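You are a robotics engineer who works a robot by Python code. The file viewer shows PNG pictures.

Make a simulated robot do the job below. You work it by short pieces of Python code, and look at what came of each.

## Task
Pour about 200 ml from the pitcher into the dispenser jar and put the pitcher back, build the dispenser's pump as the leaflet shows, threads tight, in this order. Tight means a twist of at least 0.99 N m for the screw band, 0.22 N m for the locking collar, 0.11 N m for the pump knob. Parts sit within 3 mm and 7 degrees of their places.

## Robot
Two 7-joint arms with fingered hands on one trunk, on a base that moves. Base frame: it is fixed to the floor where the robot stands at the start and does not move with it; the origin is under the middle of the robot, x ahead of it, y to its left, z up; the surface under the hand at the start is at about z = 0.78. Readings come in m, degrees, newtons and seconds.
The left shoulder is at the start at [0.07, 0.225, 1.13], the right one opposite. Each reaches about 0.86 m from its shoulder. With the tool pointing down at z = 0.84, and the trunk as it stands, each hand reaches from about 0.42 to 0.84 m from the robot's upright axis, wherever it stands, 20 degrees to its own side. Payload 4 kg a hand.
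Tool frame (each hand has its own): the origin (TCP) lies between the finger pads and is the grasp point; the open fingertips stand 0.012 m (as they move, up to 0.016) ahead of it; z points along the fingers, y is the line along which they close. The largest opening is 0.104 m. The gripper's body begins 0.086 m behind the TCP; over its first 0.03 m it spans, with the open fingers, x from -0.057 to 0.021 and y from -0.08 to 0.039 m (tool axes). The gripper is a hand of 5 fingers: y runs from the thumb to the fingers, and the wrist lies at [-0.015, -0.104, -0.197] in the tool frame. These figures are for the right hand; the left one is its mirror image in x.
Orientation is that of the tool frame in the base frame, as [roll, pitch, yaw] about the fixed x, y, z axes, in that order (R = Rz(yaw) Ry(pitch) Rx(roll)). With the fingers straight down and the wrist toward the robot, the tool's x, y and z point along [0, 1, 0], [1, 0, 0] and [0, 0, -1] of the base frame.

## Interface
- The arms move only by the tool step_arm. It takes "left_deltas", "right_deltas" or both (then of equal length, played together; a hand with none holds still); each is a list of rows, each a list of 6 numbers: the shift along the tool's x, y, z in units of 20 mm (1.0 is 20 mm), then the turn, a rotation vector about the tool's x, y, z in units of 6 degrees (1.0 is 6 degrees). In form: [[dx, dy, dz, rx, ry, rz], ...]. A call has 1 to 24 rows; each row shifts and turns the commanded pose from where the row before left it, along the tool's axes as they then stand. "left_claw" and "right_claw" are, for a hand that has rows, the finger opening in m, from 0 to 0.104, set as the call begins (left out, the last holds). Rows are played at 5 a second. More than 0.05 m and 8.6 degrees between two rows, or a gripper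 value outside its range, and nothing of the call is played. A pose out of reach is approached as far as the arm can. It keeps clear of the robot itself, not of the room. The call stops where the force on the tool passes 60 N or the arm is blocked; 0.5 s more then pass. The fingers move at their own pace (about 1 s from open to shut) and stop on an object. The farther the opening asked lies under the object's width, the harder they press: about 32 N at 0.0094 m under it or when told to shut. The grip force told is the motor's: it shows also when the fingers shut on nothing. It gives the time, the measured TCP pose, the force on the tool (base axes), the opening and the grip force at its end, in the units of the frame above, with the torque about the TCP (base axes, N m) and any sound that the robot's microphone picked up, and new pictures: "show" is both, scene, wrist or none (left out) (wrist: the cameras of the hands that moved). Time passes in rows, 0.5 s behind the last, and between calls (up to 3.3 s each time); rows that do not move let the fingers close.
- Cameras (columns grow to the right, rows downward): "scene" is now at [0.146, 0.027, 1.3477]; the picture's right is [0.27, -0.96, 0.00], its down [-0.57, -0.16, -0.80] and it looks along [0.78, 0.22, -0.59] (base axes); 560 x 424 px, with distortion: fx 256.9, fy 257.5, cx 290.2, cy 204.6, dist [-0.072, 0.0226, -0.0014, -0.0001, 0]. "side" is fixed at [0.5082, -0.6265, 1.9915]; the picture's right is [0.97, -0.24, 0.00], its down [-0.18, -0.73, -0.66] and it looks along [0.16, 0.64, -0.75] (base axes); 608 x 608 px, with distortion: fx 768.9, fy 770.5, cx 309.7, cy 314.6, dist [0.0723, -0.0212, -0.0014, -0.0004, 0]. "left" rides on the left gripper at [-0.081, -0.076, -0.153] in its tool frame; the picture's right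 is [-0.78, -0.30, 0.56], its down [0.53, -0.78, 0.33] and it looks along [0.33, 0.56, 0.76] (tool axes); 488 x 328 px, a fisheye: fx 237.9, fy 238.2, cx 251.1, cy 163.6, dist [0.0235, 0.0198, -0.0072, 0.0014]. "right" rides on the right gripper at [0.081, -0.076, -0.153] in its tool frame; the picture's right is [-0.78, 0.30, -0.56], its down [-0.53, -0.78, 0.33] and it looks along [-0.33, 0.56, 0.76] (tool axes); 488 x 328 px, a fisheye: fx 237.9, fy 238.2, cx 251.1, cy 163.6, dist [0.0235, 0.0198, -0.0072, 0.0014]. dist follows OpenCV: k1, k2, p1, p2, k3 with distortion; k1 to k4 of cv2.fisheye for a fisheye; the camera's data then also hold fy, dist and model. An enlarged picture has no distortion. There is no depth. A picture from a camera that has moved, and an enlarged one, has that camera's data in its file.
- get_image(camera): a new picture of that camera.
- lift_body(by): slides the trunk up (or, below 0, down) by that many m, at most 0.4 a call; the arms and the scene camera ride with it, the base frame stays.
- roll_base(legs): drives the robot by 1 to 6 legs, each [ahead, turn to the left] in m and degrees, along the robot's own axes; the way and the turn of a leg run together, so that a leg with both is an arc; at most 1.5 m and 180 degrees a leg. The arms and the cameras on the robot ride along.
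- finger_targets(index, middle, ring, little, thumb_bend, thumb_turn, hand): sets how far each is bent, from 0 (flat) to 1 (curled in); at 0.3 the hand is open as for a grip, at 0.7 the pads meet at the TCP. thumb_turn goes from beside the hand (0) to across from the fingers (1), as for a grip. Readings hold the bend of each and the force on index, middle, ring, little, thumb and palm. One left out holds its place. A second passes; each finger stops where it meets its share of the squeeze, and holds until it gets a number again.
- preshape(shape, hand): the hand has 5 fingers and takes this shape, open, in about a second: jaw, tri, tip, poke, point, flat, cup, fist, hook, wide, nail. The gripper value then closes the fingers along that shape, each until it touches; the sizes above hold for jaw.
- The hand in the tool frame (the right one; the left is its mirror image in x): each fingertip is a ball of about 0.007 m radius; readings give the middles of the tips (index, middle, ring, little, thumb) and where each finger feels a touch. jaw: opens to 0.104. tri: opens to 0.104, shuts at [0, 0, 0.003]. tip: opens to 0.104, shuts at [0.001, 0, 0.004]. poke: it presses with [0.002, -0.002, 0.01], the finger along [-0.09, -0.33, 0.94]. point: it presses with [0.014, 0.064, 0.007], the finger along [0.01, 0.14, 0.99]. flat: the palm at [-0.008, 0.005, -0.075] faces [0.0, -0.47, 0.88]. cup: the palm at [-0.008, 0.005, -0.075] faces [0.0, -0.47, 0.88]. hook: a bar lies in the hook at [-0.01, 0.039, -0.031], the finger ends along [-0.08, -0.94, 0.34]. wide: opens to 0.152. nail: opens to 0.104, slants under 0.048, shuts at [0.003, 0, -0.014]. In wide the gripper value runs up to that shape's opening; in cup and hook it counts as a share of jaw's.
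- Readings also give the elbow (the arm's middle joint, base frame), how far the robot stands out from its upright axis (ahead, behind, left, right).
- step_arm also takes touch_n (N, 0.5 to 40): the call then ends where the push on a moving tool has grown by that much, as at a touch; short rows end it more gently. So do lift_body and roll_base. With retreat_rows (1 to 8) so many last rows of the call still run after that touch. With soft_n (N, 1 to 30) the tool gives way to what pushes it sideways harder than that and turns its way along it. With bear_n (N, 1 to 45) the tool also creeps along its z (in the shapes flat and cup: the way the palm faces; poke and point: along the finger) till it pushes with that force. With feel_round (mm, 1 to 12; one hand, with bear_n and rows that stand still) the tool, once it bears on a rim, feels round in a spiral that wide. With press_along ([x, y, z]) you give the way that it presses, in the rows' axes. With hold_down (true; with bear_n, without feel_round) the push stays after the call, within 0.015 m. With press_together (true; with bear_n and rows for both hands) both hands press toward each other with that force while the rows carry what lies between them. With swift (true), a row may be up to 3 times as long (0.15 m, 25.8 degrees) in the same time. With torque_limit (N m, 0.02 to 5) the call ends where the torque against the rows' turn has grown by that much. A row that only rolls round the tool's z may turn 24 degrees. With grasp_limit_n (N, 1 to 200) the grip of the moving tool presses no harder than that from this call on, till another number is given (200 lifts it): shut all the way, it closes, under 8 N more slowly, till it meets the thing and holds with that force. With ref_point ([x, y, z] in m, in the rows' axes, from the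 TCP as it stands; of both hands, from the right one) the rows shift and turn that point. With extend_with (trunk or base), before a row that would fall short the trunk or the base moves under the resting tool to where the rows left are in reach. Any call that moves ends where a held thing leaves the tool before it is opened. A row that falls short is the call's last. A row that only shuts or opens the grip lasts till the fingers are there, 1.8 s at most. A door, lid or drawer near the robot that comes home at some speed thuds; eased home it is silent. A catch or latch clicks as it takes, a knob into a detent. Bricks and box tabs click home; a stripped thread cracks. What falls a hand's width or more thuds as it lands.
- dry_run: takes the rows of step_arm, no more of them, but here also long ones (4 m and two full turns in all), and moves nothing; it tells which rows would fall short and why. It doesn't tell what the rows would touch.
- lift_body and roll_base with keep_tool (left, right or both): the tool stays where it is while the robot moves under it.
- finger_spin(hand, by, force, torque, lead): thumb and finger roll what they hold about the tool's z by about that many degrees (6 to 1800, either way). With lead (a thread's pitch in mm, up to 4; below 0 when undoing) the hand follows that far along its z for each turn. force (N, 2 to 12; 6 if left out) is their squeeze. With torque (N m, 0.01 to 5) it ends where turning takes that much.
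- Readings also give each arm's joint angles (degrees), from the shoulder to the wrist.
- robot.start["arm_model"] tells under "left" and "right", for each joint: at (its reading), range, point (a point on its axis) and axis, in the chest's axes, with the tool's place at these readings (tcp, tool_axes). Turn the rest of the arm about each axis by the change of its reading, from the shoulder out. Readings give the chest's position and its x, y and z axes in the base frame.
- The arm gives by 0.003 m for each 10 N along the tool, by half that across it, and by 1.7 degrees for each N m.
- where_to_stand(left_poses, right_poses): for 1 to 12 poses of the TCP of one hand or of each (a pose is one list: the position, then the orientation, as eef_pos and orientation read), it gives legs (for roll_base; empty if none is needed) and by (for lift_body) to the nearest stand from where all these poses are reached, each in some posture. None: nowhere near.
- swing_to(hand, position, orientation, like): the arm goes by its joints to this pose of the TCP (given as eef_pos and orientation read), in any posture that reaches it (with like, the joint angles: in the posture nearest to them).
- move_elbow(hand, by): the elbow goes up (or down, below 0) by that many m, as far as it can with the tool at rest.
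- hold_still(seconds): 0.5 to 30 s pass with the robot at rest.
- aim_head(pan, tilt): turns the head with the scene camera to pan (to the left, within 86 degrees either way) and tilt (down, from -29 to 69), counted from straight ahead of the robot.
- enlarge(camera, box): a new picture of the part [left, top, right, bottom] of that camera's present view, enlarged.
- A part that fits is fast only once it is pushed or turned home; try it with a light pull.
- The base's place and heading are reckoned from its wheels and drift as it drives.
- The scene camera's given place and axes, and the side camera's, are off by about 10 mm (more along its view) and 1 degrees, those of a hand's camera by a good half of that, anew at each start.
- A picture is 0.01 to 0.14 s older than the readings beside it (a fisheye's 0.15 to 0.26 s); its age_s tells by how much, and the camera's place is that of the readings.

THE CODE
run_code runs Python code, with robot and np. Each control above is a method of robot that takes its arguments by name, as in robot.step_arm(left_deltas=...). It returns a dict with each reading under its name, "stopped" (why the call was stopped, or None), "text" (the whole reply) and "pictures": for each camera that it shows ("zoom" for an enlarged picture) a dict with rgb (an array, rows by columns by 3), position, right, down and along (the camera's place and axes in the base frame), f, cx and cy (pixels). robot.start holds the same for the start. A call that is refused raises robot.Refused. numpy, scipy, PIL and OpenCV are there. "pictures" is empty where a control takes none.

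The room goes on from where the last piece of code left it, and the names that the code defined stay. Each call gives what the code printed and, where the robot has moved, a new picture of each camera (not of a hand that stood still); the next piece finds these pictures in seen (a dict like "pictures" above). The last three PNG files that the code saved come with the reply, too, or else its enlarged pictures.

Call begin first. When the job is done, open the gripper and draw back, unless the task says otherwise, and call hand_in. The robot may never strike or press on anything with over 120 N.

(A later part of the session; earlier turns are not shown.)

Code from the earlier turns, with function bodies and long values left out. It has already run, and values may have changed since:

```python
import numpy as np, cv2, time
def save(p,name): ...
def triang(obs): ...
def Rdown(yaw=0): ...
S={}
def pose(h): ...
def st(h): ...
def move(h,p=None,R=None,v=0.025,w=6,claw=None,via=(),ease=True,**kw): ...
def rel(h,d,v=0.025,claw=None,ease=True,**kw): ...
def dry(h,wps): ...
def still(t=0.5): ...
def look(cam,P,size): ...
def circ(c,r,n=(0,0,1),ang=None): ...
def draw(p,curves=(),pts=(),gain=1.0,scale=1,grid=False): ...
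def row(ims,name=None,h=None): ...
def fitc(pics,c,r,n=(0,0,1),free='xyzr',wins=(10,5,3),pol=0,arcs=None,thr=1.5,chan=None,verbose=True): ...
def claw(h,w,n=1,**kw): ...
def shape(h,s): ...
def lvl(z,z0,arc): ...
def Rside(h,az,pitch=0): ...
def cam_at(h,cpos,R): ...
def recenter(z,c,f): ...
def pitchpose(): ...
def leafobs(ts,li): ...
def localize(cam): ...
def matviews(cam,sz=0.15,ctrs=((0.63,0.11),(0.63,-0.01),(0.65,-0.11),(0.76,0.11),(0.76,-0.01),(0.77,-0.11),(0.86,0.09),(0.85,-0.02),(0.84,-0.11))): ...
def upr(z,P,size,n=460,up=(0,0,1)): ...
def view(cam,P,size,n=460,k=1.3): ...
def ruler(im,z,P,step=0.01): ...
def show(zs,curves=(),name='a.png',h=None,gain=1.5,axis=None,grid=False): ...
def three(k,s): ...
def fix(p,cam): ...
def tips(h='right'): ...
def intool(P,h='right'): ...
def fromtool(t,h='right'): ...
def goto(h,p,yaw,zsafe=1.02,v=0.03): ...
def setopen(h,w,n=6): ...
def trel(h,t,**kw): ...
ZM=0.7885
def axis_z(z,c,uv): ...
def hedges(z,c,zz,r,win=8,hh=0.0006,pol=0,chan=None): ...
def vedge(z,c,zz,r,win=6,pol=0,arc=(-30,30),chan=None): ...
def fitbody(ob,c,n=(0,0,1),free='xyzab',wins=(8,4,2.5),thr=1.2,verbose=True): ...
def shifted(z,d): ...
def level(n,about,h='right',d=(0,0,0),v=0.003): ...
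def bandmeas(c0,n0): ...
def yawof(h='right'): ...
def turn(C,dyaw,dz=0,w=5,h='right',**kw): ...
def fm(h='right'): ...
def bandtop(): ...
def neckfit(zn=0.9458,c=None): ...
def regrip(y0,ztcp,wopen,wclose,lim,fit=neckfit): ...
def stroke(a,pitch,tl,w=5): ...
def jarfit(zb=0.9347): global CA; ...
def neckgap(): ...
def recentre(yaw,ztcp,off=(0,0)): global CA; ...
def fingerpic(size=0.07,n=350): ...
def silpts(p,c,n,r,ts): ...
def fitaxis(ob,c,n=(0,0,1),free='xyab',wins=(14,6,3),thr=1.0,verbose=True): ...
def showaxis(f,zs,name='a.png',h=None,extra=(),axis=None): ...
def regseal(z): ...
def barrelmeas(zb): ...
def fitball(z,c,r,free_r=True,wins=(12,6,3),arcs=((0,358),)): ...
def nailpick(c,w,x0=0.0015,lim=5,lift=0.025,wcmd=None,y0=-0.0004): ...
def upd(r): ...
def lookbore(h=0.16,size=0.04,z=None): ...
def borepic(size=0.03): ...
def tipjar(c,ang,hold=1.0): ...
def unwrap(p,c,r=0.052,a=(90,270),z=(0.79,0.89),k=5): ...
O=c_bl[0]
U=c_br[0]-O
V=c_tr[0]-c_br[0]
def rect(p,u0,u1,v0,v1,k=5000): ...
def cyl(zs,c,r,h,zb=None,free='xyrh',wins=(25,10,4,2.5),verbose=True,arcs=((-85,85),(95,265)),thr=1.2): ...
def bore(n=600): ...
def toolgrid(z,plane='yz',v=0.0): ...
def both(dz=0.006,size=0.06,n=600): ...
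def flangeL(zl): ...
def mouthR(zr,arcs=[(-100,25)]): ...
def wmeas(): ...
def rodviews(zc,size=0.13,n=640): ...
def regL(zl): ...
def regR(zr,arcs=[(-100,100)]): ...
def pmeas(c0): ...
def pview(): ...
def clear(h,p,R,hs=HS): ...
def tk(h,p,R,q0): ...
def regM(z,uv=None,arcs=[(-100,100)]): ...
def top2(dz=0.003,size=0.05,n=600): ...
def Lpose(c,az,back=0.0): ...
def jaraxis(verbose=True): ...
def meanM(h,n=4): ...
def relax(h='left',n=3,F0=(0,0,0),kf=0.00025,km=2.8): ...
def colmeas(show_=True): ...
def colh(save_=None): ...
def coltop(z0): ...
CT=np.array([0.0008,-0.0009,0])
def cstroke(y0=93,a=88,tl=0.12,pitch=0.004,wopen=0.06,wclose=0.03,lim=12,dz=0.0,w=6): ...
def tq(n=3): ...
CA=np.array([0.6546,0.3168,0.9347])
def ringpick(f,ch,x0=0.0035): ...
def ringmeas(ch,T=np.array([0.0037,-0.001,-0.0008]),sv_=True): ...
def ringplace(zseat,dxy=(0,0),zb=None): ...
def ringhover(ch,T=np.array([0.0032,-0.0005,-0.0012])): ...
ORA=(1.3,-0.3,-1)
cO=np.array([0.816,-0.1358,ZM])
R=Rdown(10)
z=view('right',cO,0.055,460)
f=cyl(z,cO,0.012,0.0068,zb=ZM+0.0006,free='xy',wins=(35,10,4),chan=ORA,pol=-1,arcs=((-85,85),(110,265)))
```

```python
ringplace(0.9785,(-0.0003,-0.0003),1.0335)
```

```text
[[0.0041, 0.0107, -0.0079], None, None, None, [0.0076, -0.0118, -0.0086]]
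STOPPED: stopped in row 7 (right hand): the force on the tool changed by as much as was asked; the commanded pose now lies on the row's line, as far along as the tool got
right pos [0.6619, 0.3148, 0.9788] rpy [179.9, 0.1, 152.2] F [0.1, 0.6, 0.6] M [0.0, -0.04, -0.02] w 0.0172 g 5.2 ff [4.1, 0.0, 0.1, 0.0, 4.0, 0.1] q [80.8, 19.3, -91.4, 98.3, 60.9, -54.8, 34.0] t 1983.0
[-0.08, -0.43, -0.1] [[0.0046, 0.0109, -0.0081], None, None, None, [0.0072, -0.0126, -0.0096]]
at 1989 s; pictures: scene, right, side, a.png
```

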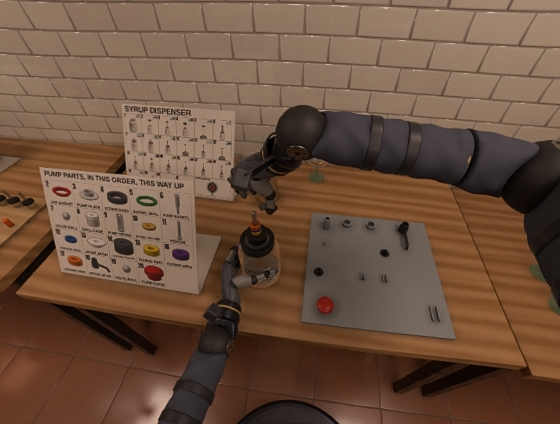

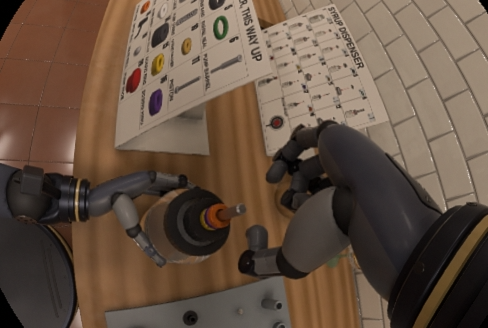

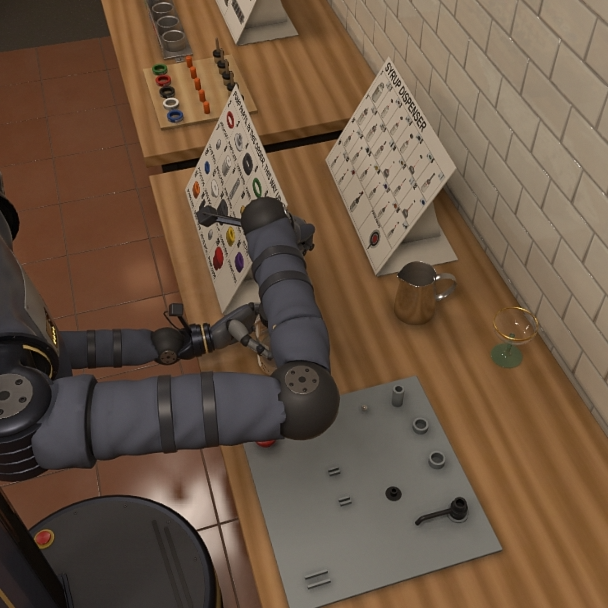

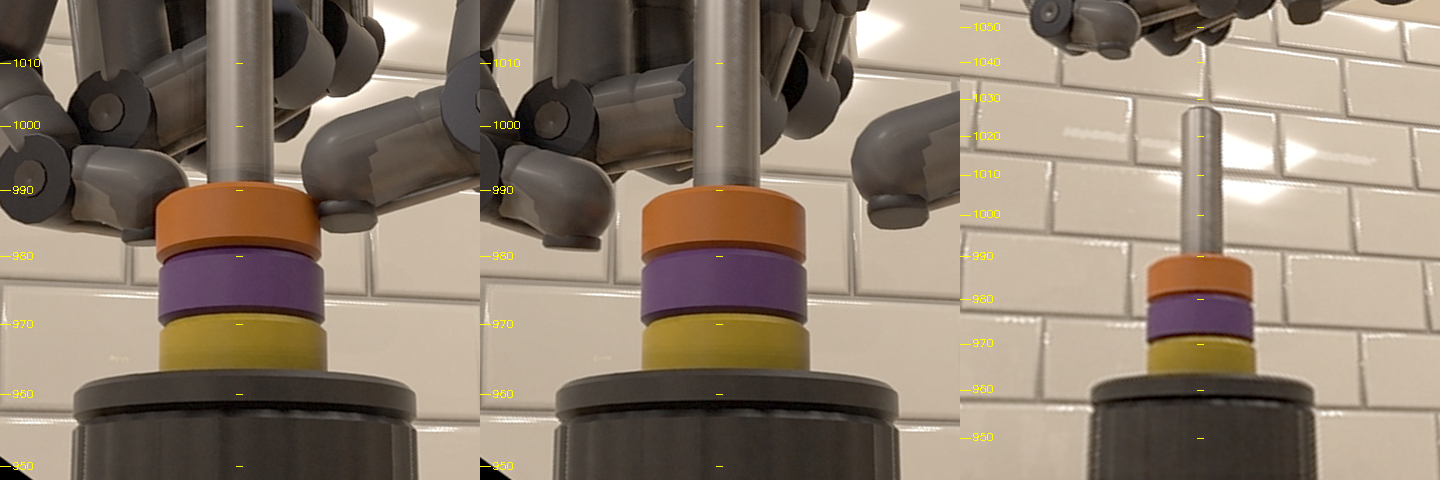

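```python
def lab():
    L=look('left',np.r_[CA[:2],0.85],0.16); Sc=look('scene',np.r_[CA[:2],0.85],0.18); return np.vstack([unwrap(L,CA,z=(0.85,0.88)),unwrap(Sc,CA,z=(0.85,0.88))])
rel('right',[0.09,0.0,0.0]); still()
f,zr=jarfit(); CA=f['c'].copy()
a=rect(look('right',O+0.83*U+0.12*V,0.09),0.72,0.95,0,0.24,k=5000); b_=rect(look('right',O+0.5*U+0.12*V,0.1),0.42,0.58,0,0.24,k=5000)
save(row([a,b_]),'b.png'); save(lab(),'c.png')
cH=np.array([0.8752,-0.0822,ZM]); shape('right','tri'); claw('right',0.046,4,grasp_limit_n=12)
R=Rdown(94); wr=[([0.78,0.15,1.04],Rdown(70)),(np.r_[cH[:2],0.87],R),(np.r_[cH[:2],0.81],R)]; print(dry('right',wr))
move('right',*wr[1],via=wr[:1],v=0.03); rel('right',[0,0,-0.025],v=0.006); still(); st('right')
z=view('right',cH+[-0.03,0,0.015],0.13,700); show([z,view('scene',cH+[-0.03,0,0.015],0.14,700)],grid=True)
```

```text
circle c [0.6568 0.3172 0.9347] r 29.25 tilt [0. 0.] inl 66/90 med 0.50
right hand would fall short: row 6, 7 (row 6: joint 4 at its end (1 is at the shoulder); short by 0.021 m and 2.0 degrees; the last pose is in reach with the trunk moved by -0.15 m; with extend_with the robot looks for a place from which the rows are in reach)
right fingertips at the last pose, as now bent (base frame): [[0.865, -0.052, 0.807], [0.883, -0.051, 0.807], [0.901, -0.087, 0.866], [0.912, -0.087, 0.873], [0.878, -0.113, 0.808]]
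right pos [0.8653, -0.0654, 0.8733] rpy [-180.0, 0.1, -177.6] F [0.6, 0.4, 0.0] M [0.0, 0.0, -0.02] w 0.0453 g 0.0 ff [0.0, 0.0, 0.1, 0.1, 0.0, 0.0] q [72.4, 21.8, -73.4, 5.0, 115.3, -83.6, -107.0] t 2000.7
at 2001 s; pictures: scene, right, side, b.png, c.png, a.png
```

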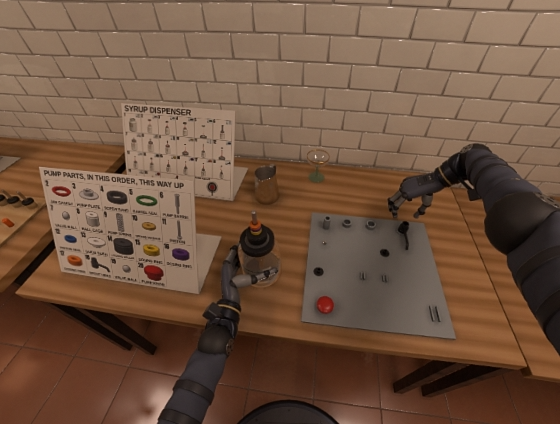

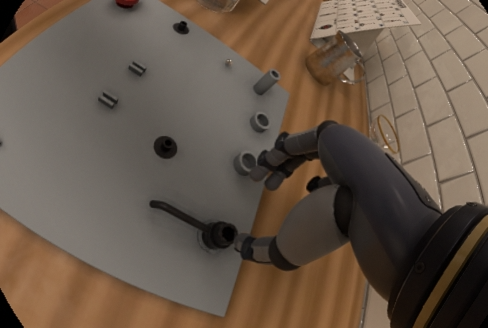

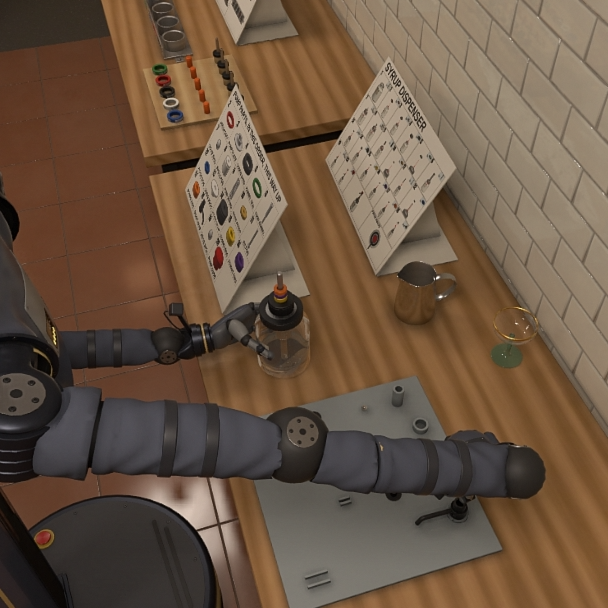

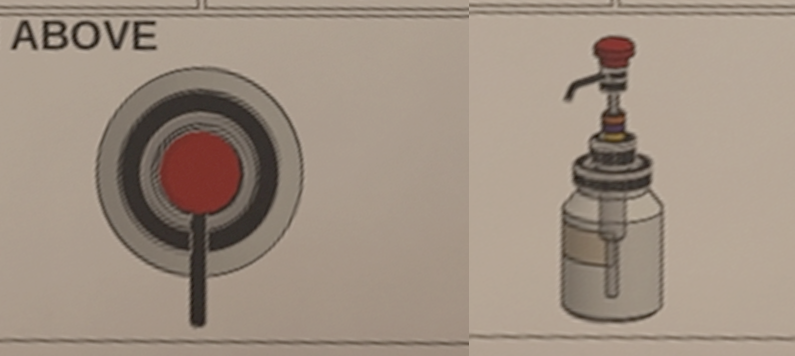

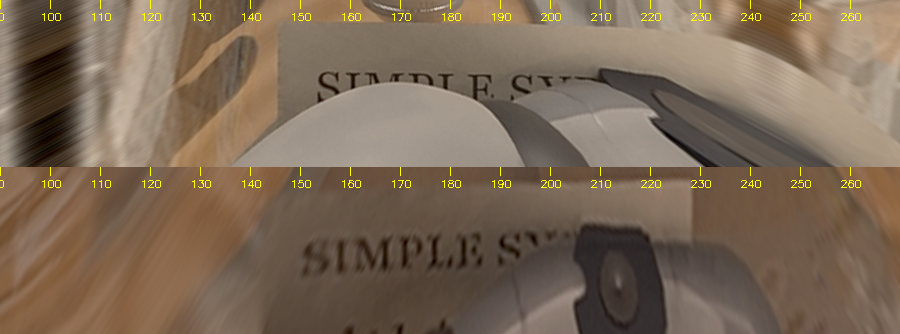

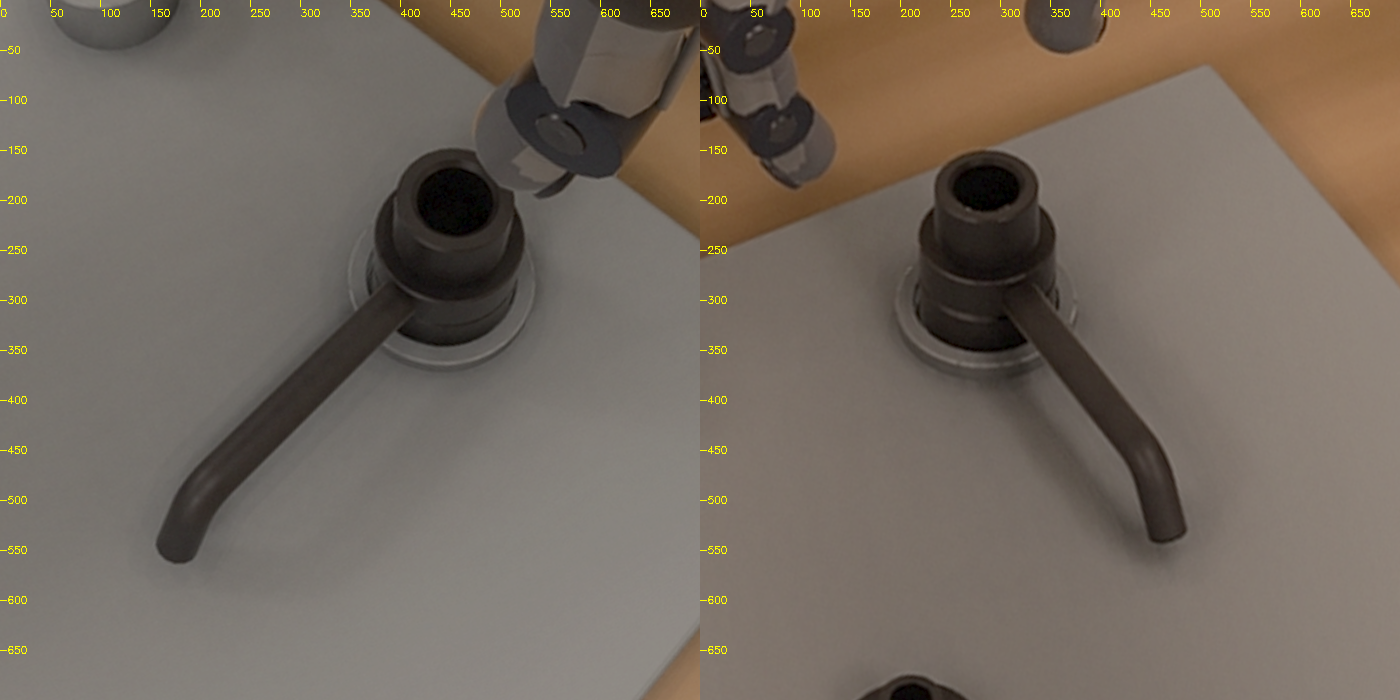

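```python
zs_=view('scene',cH+[-0.03,0,0.015],0.14,700)
for a,b_ in (((454,199),(286,186)),((197,497),(446,455)),((177,547),(467,528)),((400,297),(322,297))): print(triang([(z,a),(zs_,b_)]))
turn(pose('right')[0],-34,dz=0.03,w=4); still(); st('right')
R=Rdown(62); print(dry('right',[(np.r_[cH[:2],0.86],R),(np.r_[cH[:2],0.808],R)]))
print(tk('right',np.r_[cH[:2],0.808],R,S['right_joint angles']),tk('right',np.r_[cH[:2],0.808],Rdown(55),S['right_joint angles']))
```

```text
(array([ 0.8719, -0.0809,  0.8261]), [0.00010519259622074798, 0.00010519259622084791])
(array([ 0.806 , -0.0849,  0.8095]), [0.0007660294511437467, 0.000766029451143977])
(array([ 0.7985, -0.0857,  0.7957]), [0.00045273678705126224, 0.0004527367870511558])
(array([ 0.8583, -0.0821,  0.8066]), [0.00017757946369537726, 0.00017757946369581094])
right pos [0.8658, -0.0649, 0.9042] rpy [-179.9, -0.3, 148.3] F [-0.5, 0.3, 0.5] M [0.01, 0.03, 0.0] w 0.0453 g 0.0 ff [0.1, 0.0, 0.0, 0.0, 0.0, 0.0] q [67.3, 48.5, -76.3, 60.0, 106.6, -52.3, -49.3] t 2003.5
every row is in reach
right fingertips at the last pose, as now bent (base frame): [[0.882, -0.052, 0.803], [0.898, -0.061, 0.803], [0.894, -0.101, 0.862], [0.903, -0.107, 0.87], [0.861, -0.11, 0.804]]
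([54, 32, -46, 31, 92, -61, -74], np.float64(0.0), 29) ([52, 35, -49, 40, 91, -55, -62], np.float64(0.0), 38)
at 2004 s; pictures: scene, right, side, 2283_zoom.png
```

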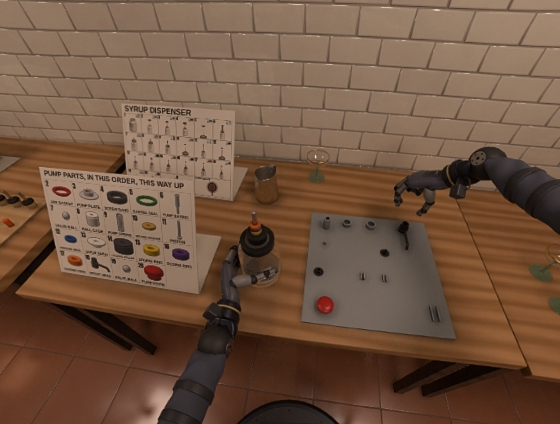

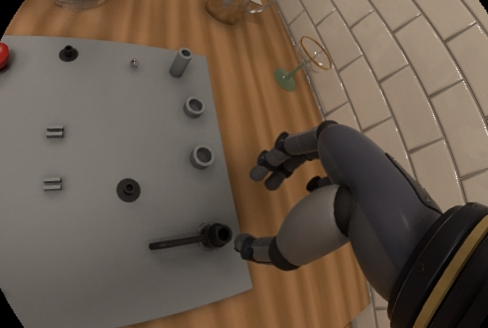

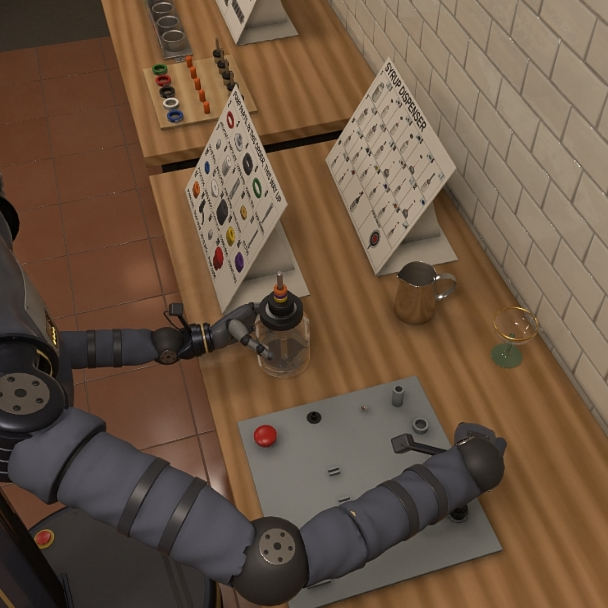

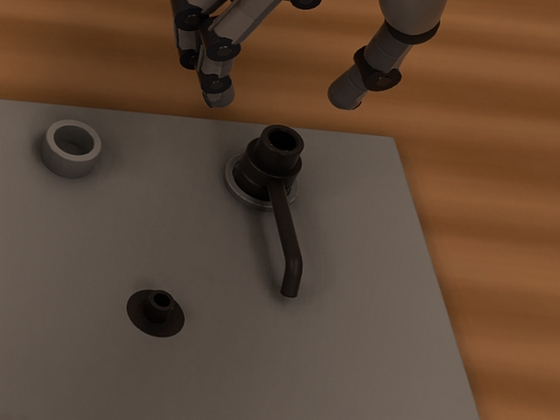

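```python
import inspect
still(); st('right'); st('left')
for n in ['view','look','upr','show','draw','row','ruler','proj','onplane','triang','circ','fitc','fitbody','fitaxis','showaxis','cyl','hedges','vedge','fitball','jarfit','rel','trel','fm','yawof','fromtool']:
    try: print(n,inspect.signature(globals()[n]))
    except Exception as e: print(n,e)
H=np.array([0.86,-0.081,0.805])
a=view('scene',H,0.15,520); b_=view('side',H,0.15,520); c=view('right',H,0.15,520)
print(type(a))
```

```text
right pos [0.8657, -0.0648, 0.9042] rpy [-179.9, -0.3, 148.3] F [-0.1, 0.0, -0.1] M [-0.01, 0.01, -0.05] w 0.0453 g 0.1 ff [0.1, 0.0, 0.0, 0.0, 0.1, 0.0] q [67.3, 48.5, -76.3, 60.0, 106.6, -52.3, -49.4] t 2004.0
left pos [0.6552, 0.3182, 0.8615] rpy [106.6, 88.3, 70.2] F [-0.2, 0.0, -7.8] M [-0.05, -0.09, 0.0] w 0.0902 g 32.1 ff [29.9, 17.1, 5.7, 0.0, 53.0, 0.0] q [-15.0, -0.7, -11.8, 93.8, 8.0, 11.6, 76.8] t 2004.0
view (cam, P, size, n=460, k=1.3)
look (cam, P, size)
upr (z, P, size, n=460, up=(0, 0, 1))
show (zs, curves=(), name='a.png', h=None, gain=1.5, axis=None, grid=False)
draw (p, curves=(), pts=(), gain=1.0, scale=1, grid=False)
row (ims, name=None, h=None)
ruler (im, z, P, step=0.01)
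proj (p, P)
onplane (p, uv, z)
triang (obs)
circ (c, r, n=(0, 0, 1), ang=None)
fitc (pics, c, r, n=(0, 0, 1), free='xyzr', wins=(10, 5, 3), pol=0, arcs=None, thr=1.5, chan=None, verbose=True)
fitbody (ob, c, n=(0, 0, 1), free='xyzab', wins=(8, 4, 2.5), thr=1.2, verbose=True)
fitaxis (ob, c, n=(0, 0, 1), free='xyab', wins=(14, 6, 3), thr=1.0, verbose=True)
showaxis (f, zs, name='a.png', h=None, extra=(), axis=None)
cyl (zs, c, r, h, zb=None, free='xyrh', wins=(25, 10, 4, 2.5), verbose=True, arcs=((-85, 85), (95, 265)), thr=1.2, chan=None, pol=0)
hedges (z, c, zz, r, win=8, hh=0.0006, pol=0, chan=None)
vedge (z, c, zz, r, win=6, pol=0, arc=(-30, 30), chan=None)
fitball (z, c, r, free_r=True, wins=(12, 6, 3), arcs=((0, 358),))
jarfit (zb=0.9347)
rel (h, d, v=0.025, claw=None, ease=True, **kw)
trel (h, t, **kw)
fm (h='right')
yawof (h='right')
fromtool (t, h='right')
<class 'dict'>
at 2004 s; pictures: scene, side, 2290_zoom.png, 2292_zoom.png, 2294_zoom.png
```

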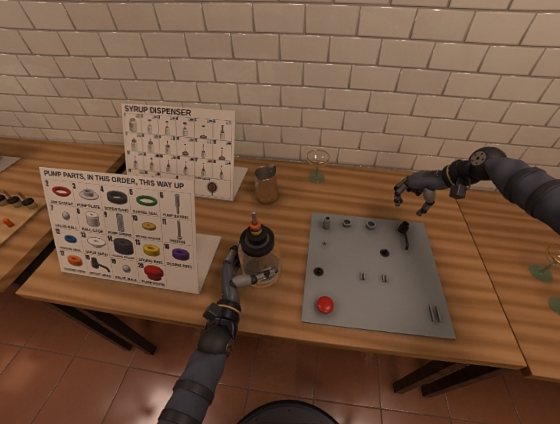

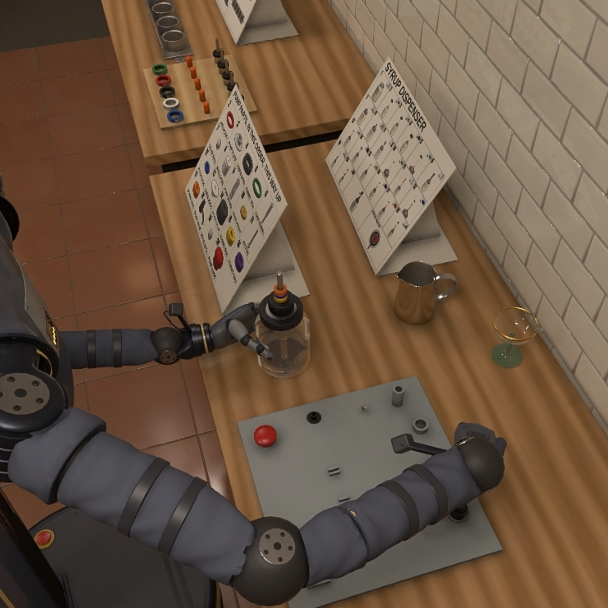

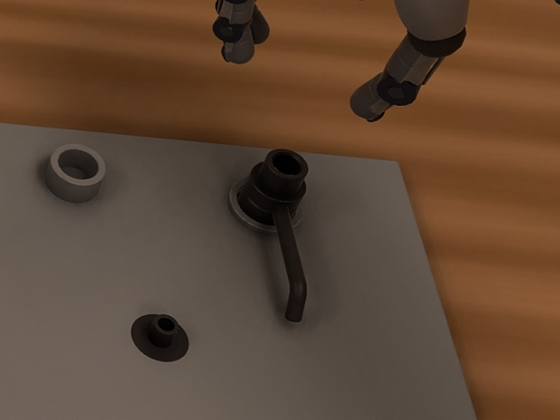

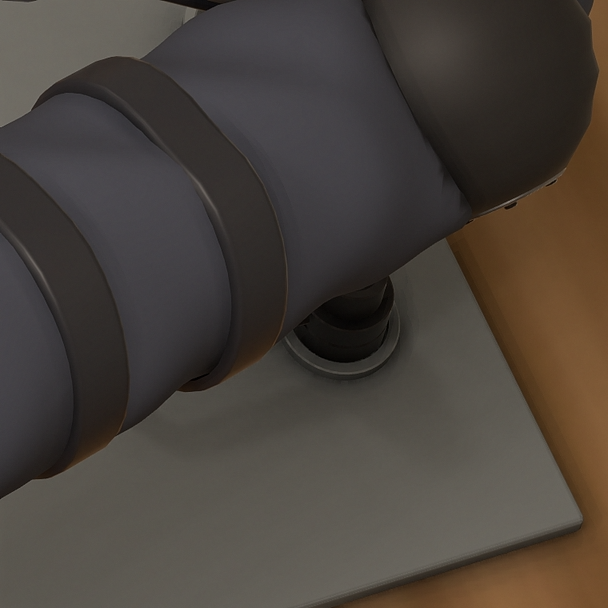

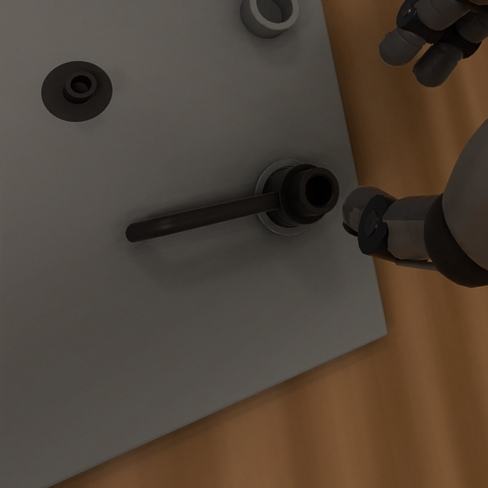

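```python
z1=robot.enlarge(camera='scene',box=[118,150,240,205])['pictures']['zoom']
z2=robot.enlarge(camera='scene',box=[50,235,180,300])['pictures']['zoom']
z3=robot.enlarge(camera='side',box=[335,170,425,270])['pictures']['zoom']
from PIL import Image
Image.fromarray(z1['rgb']).resize((z1['rgb'].shape[1]*2,z1['rgb'].shape[0]*2),Image.LANCZOS).save('l1.png')
Image.fromarray(z2['rgb']).resize((z2['rgb'].shape[1]*2,z2['rgb'].shape[0]*2),Image.LANCZOS).save('l2.png')
Image.fromarray(z3['rgb']).save('l3.png')
```

```text
at 2004 s; pictures: l1.png, l2.png, l3.png
```

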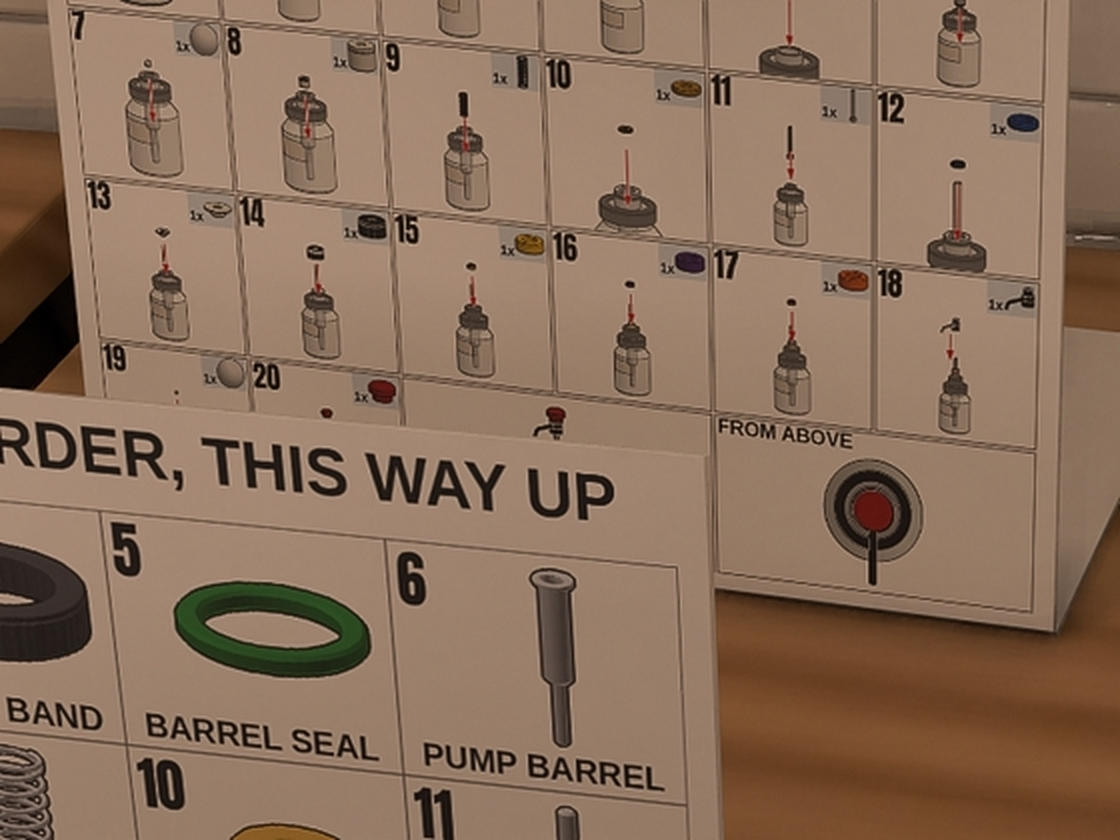

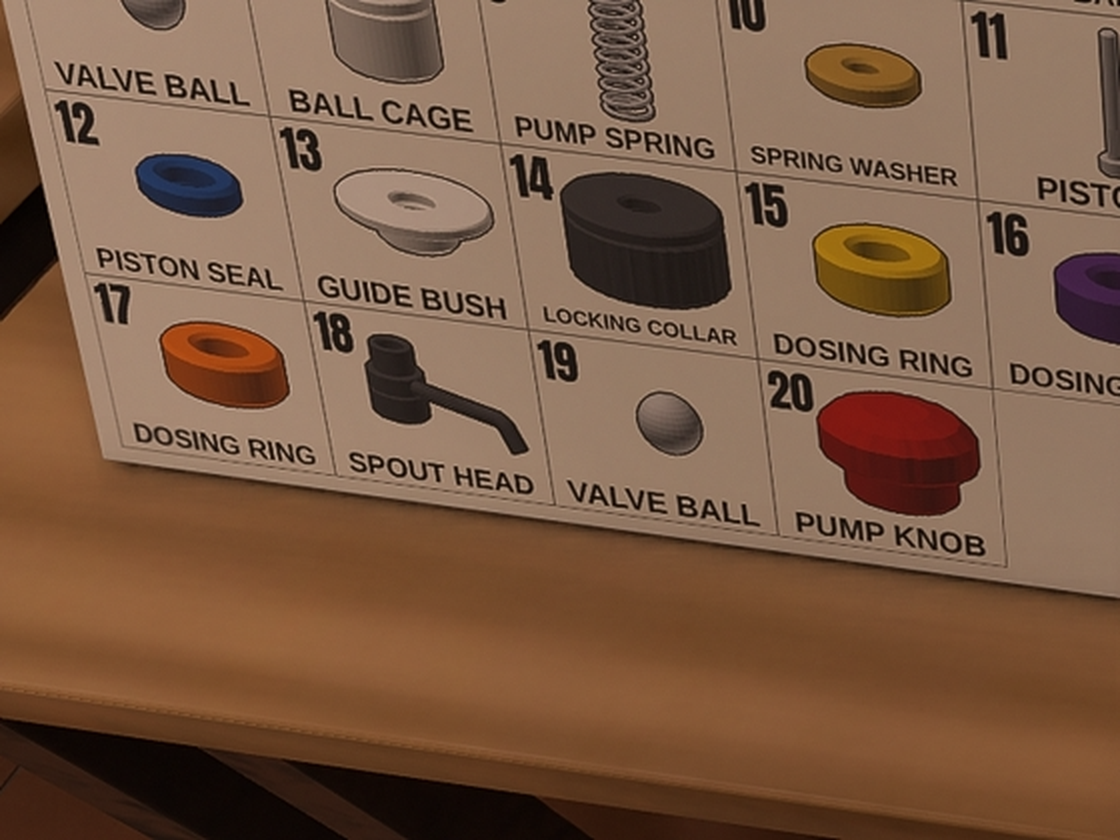

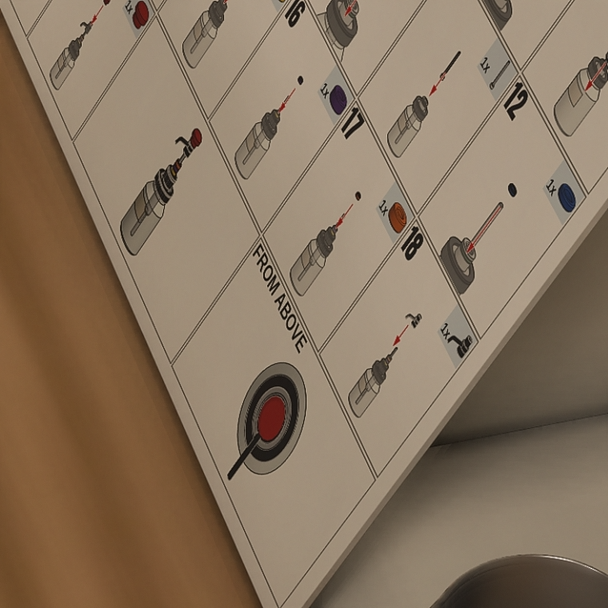

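```python
Hh=np.array([0.874,-0.0815,0.808])
zs=look('scene',Hh,0.07); zr=look('right',Hh,0.07); zd=look('side',Hh,0.07)
cur=[circ([0.874,-0.0815,0.7925],0.0167),circ([0.874,-0.0815,0.812],0.013),circ([0.874,-0.0815,0.825],0.010),circ([0.874,-0.0815,0.825],0.0065)]
show([zs,zr,zd],cur,name='a.png',h=520,gain=2.2)
```

```text
at 2004 s; pictures: a.png
```

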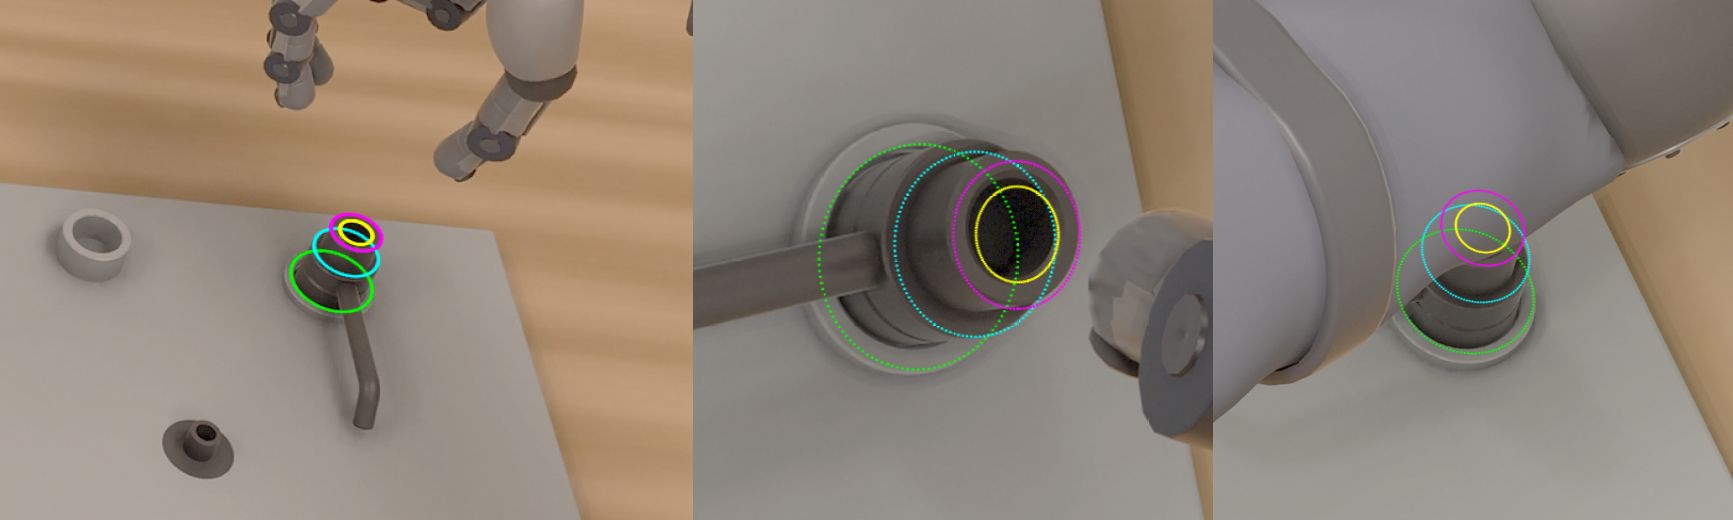

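```python
zr0=zr
print(tips(), CT)
move('right',np.array([0.8735,-0.0805,0.858]),Rdown(58),v=0.012); move('right',np.array([0.8735,-0.0805,0.858]),Rdown(58),v=0.005); still(); st('right')
zr1=look('right',Hh,0.07)
f=fitc([zr0,zr1],[0.8735,-0.0805,0.825],0.0065,free='xyzr',wins=(14,8,4))
print(f)
```

```text
[[ 0.0092  0.0302  0.0038]
 [-0.0087  0.0297  0.0041]
 [-0.0253 -0.0069 -0.0558]
 [-0.0364 -0.0085 -0.0624]
 [-0.0003 -0.0316  0.0025]] [ 0.0008 -0.0009  0.    ]
right pos [0.8737, -0.0789, 0.8579] rpy [179.9, -0.1, 148.0] F [0.1, -0.1, 0.7] M [0.02, -0.03, 0.0] w 0.0453 g 0.0 ff [0.1, 0.0, 0.1, 0.0, 0.0, 0.0] q [62.7, 44.3, -73.4, 50.2, 109.0, -51.2, -58.2] t 2006.9
circle c [ 0.8753 -0.0801  0.8203] r 6.95 tilt [0. 0.] inl 238/355 med 0.26
{'c': array([ 0.8753, -0.0801,  0.8203]), 'r': np.float64(0.006949805324028969), 'n': array([0., 0., 1.]), 'P': array([[ 0.8823, -0.0801,  0.8203],
       [ 0.8823, -0.0797,  0.8203],
       [ 0.8822, -0.0793,  0.8203],
       [ 0.8822, -0.079 ,  0.8203],
       [ 0.8821, -0.0786,  0.8203],
       [ 0.882 , -0.0783,  0.8203],
       [ 0.8819, -0.0779,  0.8203],
       [ 0.8818, -0.0776,  0.8203],
       [ 0.8817, -0.0772,  0.8203],
       [ 0.8815, -0.0769,  0.8203],
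       [ 0.8813, -0.0766,  0.8203],
       [ 0.8812, -0.0763,  0.8203],
       [ 0.8809, -0.076 ,  0.8203],
       [ 0.8807, -0.0757,  0.8203],
       [ 0.8805, -0.0754,  0.8203],
       [ 0.8802, -0.0752,  0.8203],
       [ 0.88  , -0.0749,  0.8203],
       [ 0.8797, -0.0747,  0.8203],
       [ 0.8794, -0.0744,  0.8203],
       [ 0.8791, -0.0742,  0.8203],
       [ 0.8788, -0.074 ,  0.8203],
       [ 0.8785, -0.0739,  0.8203],
       [ 0.8782, -0.0737,  0.8203],
       [ 0.8778, -0.0736,  0.8203],
       [ 0.8775, -0.0735,  0.8203],
       [ 0.8771, -0.0734,  0.8203],
       [ 0.8768, -0.0733,  0.8203],
       [ 0.8764, -0.0732,  0.8203],
       [ 0.876 , -0.0732,  0.8203],
       [ 0.8757, -0.0731,  0.8203],
       [ 0.8753, -0.0731,  0.8203],
       [ 0.875 , -0.0731,  0.8203],
       [ 0.8746, -0.0732,  0.8203],
       [ 0.8742, -0.0732,  0.8203],
       [ 0.8739, -0.0733,  0.8203],
       [ 0.8735, -0.0734,  0.8203],
       [ 0.8732, -0.0735,  0.8203],
       [ 0.8728, -0.0736,  0.8203],
       [ 0.8725, -0.0737,  0.8203],
       [ 0.8722, -0.0739,  0.8203],
       [ 0.8718, -0.074 ,  0.8203],
       [ 0.8715, -0.0742,  0.8203],
       [ 0.8712, -0.0744,  0.8203],
       [ 0.8709, -0.0747,  0.8203],
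       [ 0.8707, -0.0749,  0.8203],
       [ 0.8704, -0.0752,  0.8203],
       [ 0.8702, -0.0754,  0.8203],
       [ 0.8699, -0.0757,  0.8203],
       [ 0.8697, -0.076 ,  0.8203],
       [ 0.8695, -0.0763,  0.8203],
       [ 0.8693, -0.0766,  0.8203],
       [ 0.8691, -0.0769,  0.8203],
       [ 0.869 , -0.0772,  0.8203],
       [ 0.8688, -0.0776,  0.8203],
       [ 0.8687, -0.0779,  0.8203],
       [ 0.8686, -0.0783,  0.8203],
       [ 0.8685, -0.0786,  0.8203],
       [ 0.8685, -0.079 ,  0.8203],
       [ 0.8684, -0.0793,  0.8203],
       [ 0.8684, -0.0797,  0.8203],
       [ 0.8684, -0.0801,  0.8203],
       [ 0.8684, -0.0804,  0.8203],
       [ 0.8684, -0.0808,  0.8203],
       [ 0.8685, -0.0812,  0.8203],
       [ 0.8685, -0.0815,  0.8203],
       [ 0.8686, -0.0819,  0.8203],
       [ 0.8687, -0.0822,  0.8203],
       [ 0.8688, -0.0826,  0.8203],
       [ 0.869 , -0.0829,  0.8203],
       [ 0.8691, -0.0832,  0.8203],
       [ 0.8693, -0.0835,  0.8203],
       [ 0.8695, -0.0839,  0.8203],
       [ 0.8697, -0.0842,  0.8203],
       [ 0.8699, -0.0844,  0.8203],
       [ 0.8702, -0.0847,  0.8203],
       [ 0.8704, -0.085 ,  0.8203],
       [ 0.8707, -0.0852,  0.8203],
       [ 0.8709, -0.0855,  0.8203],
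       [ 0.8712, -0.0857,  0.8203],
       [ 0.8715, -0.0859,  0.8203],
       [ 0.8718, -0.0861,  0.8203],
       [ 0.8722, -0.0863,  0.8203],
       [ 0.8725, -0.0864,  0.8203],
       [ 0.8728, -0.0866,  0.8203],
       [ 0.8732, -0.0867,  0.8203],
       [ 0.8735, -0.0868,  0.8203],
       [ 0.8739, -0.0869,  0.8203],
       [ 0.8742, -0.0869,  0.8203],
       [ 0.8746, -0.087 ,  0.8203],
       [ 0.875 , -0.087 ,  0.8203],
       [ 0.8753, -0.087 ,  0.8203],
       [ 0.8757, -0.087 ,  0.8203],
       [ 0.876 , -0.087 ,  0.8203],
       [ 0.8764, -0.0869,  0.8203],
       [ 0.8768, -0.0869,  0.8203],
       [ 0.8771, -0.0868,  0.8203],
       [ 0.8775, -0.0867,  0.8203],
       [ 0.8778, -0.0866,  0.8203],
       [ 0.8782, -0.0864,  0.8203],
       [ 0.8785, -0.0863,  0.8203],
       [ 0.8788, -0.0861,  0.8203],
       [ 0.8791, -0.0859,  0.8203],
       [ 0.8794, -0.0857,  0.8203],
       [ 0.8797, -0.0855,  0.8203],
       [ 0.88  , -0.0852,  0.8203],
       [ 0.8802, -0.085 ,  0.8203],
       [ 0.8805, -0.0847,  0.8203],
       [ 0.8807, -0.0844,  0.8203],
       [ 0.8809, -0.0842,  0.8203],
       [ 0.8812, -0.0839,  0.8203],
       [ 0.8813, -0.0835,  0.8203],
       [ 0.8815, -0.0832,  0.8203],
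       [ 0.8817, -0.0829,  0.8203],
       [ 0.8818, -0.0826,  0.8203],
       [ 0.8819, -0.0822,  0.8203],
       [ 0.882 , -0.0819,  0.8203],
       [ 0.8821, -0.0815,  0.8203],
       [ 0.8822, -0.0812,  0.8203],
       [ 0.8822, -0.0808,  0.8203],
       [ 0.8823, -0.0804,  0.8203]]), 'inl': 238}
at 2007 s; pictures: scene, right, side, 2306_zoom.png
```

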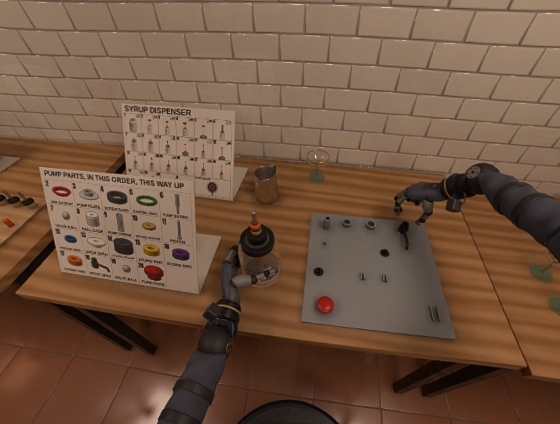

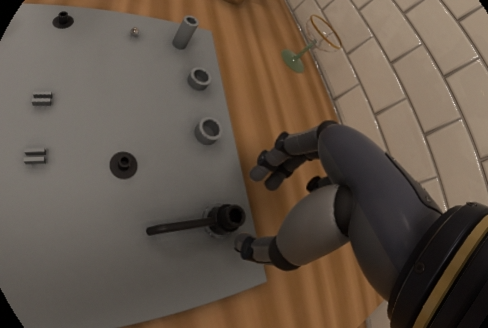

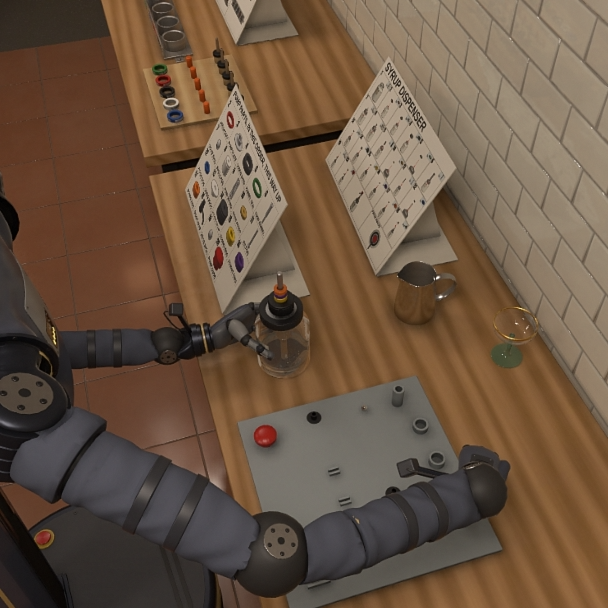

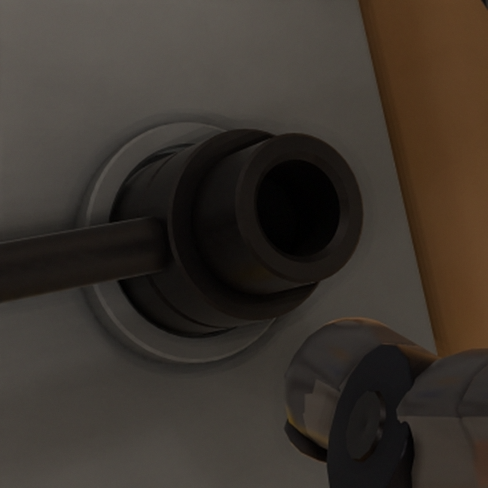

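```python
f=fitc([zr1],[0.8735,-0.0805,0.7925],0.0175,free='xyr',wins=(14,8,4),arcs=[(60,290)])
c0=f['c']
def headcur(c,zb=0.7885,zt=0.8125,zs=0.8245): return [circ([c[0],c[1],zb+0.004],0.013),circ([c[0],c[1],zt],0.013),circ([c[0],c[1],zt],0.010),circ([c[0],c[1],zs],0.010),circ([c[0],c[1],zs],0.0065)]
show([zr0,zr1],[f['P']]+headcur(c0),name='a.png',h=700,gain=2.4)
```

```text
circle c [ 0.873  -0.0819  0.7925] r 16.88 tilt [0. 0.] inl 51/80 med 0.53
at 2007 s; pictures: a.png
```

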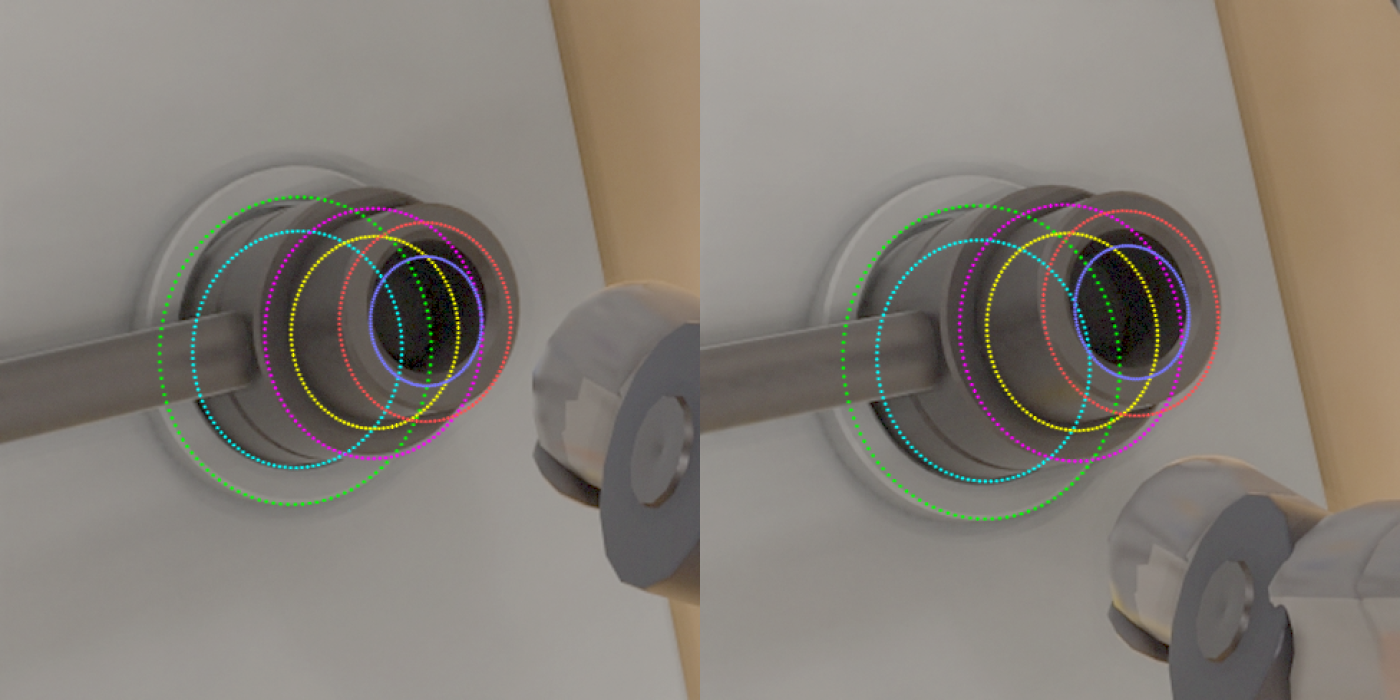

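```python
f=fitc([zr1],[0.8730,-0.0803,0.7925],0.0185,free='xyr',wins=(6,4,3),arcs=[(80,280)])
c0=f['c']
g=fitc([zr1],[c0[0],c0[1],0.8245],0.0065,free='xyr',wins=(10,6,3))
g2=fitc([zr1],[c0[0],c0[1],0.8245],0.0105,free='xyr',wins=(8,5,3),arcs=[(-80,80)])
g3=fitc([zr1],[c0[0],c0[1],0.8125],0.014,free='xyr',wins=(8,5,3),arcs=[(90,270)])
show([zr0,zr1],[f['P'],g['P'],g2['P'],g3['P']],name='a.png',h=700,gain=2.4)
```

```text
circle c [ 0.8725 -0.0802  0.7925] r 18.60 tilt [0. 0.] inl 53/67 med 0.22
circle c [ 0.8728 -0.0805  0.8245] r 6.79 tilt [0. 0.] inl 176/176 med 0.01
circle c [ 0.8732 -0.0804  0.8245] r 10.66 tilt [0. 0.] inl 62/70 med 0.19
circle c [ 0.8719 -0.0806  0.8125] r 13.91 tilt [0. 0.] inl 43/51 med 0.26
at 2007 s; pictures: a.png
```

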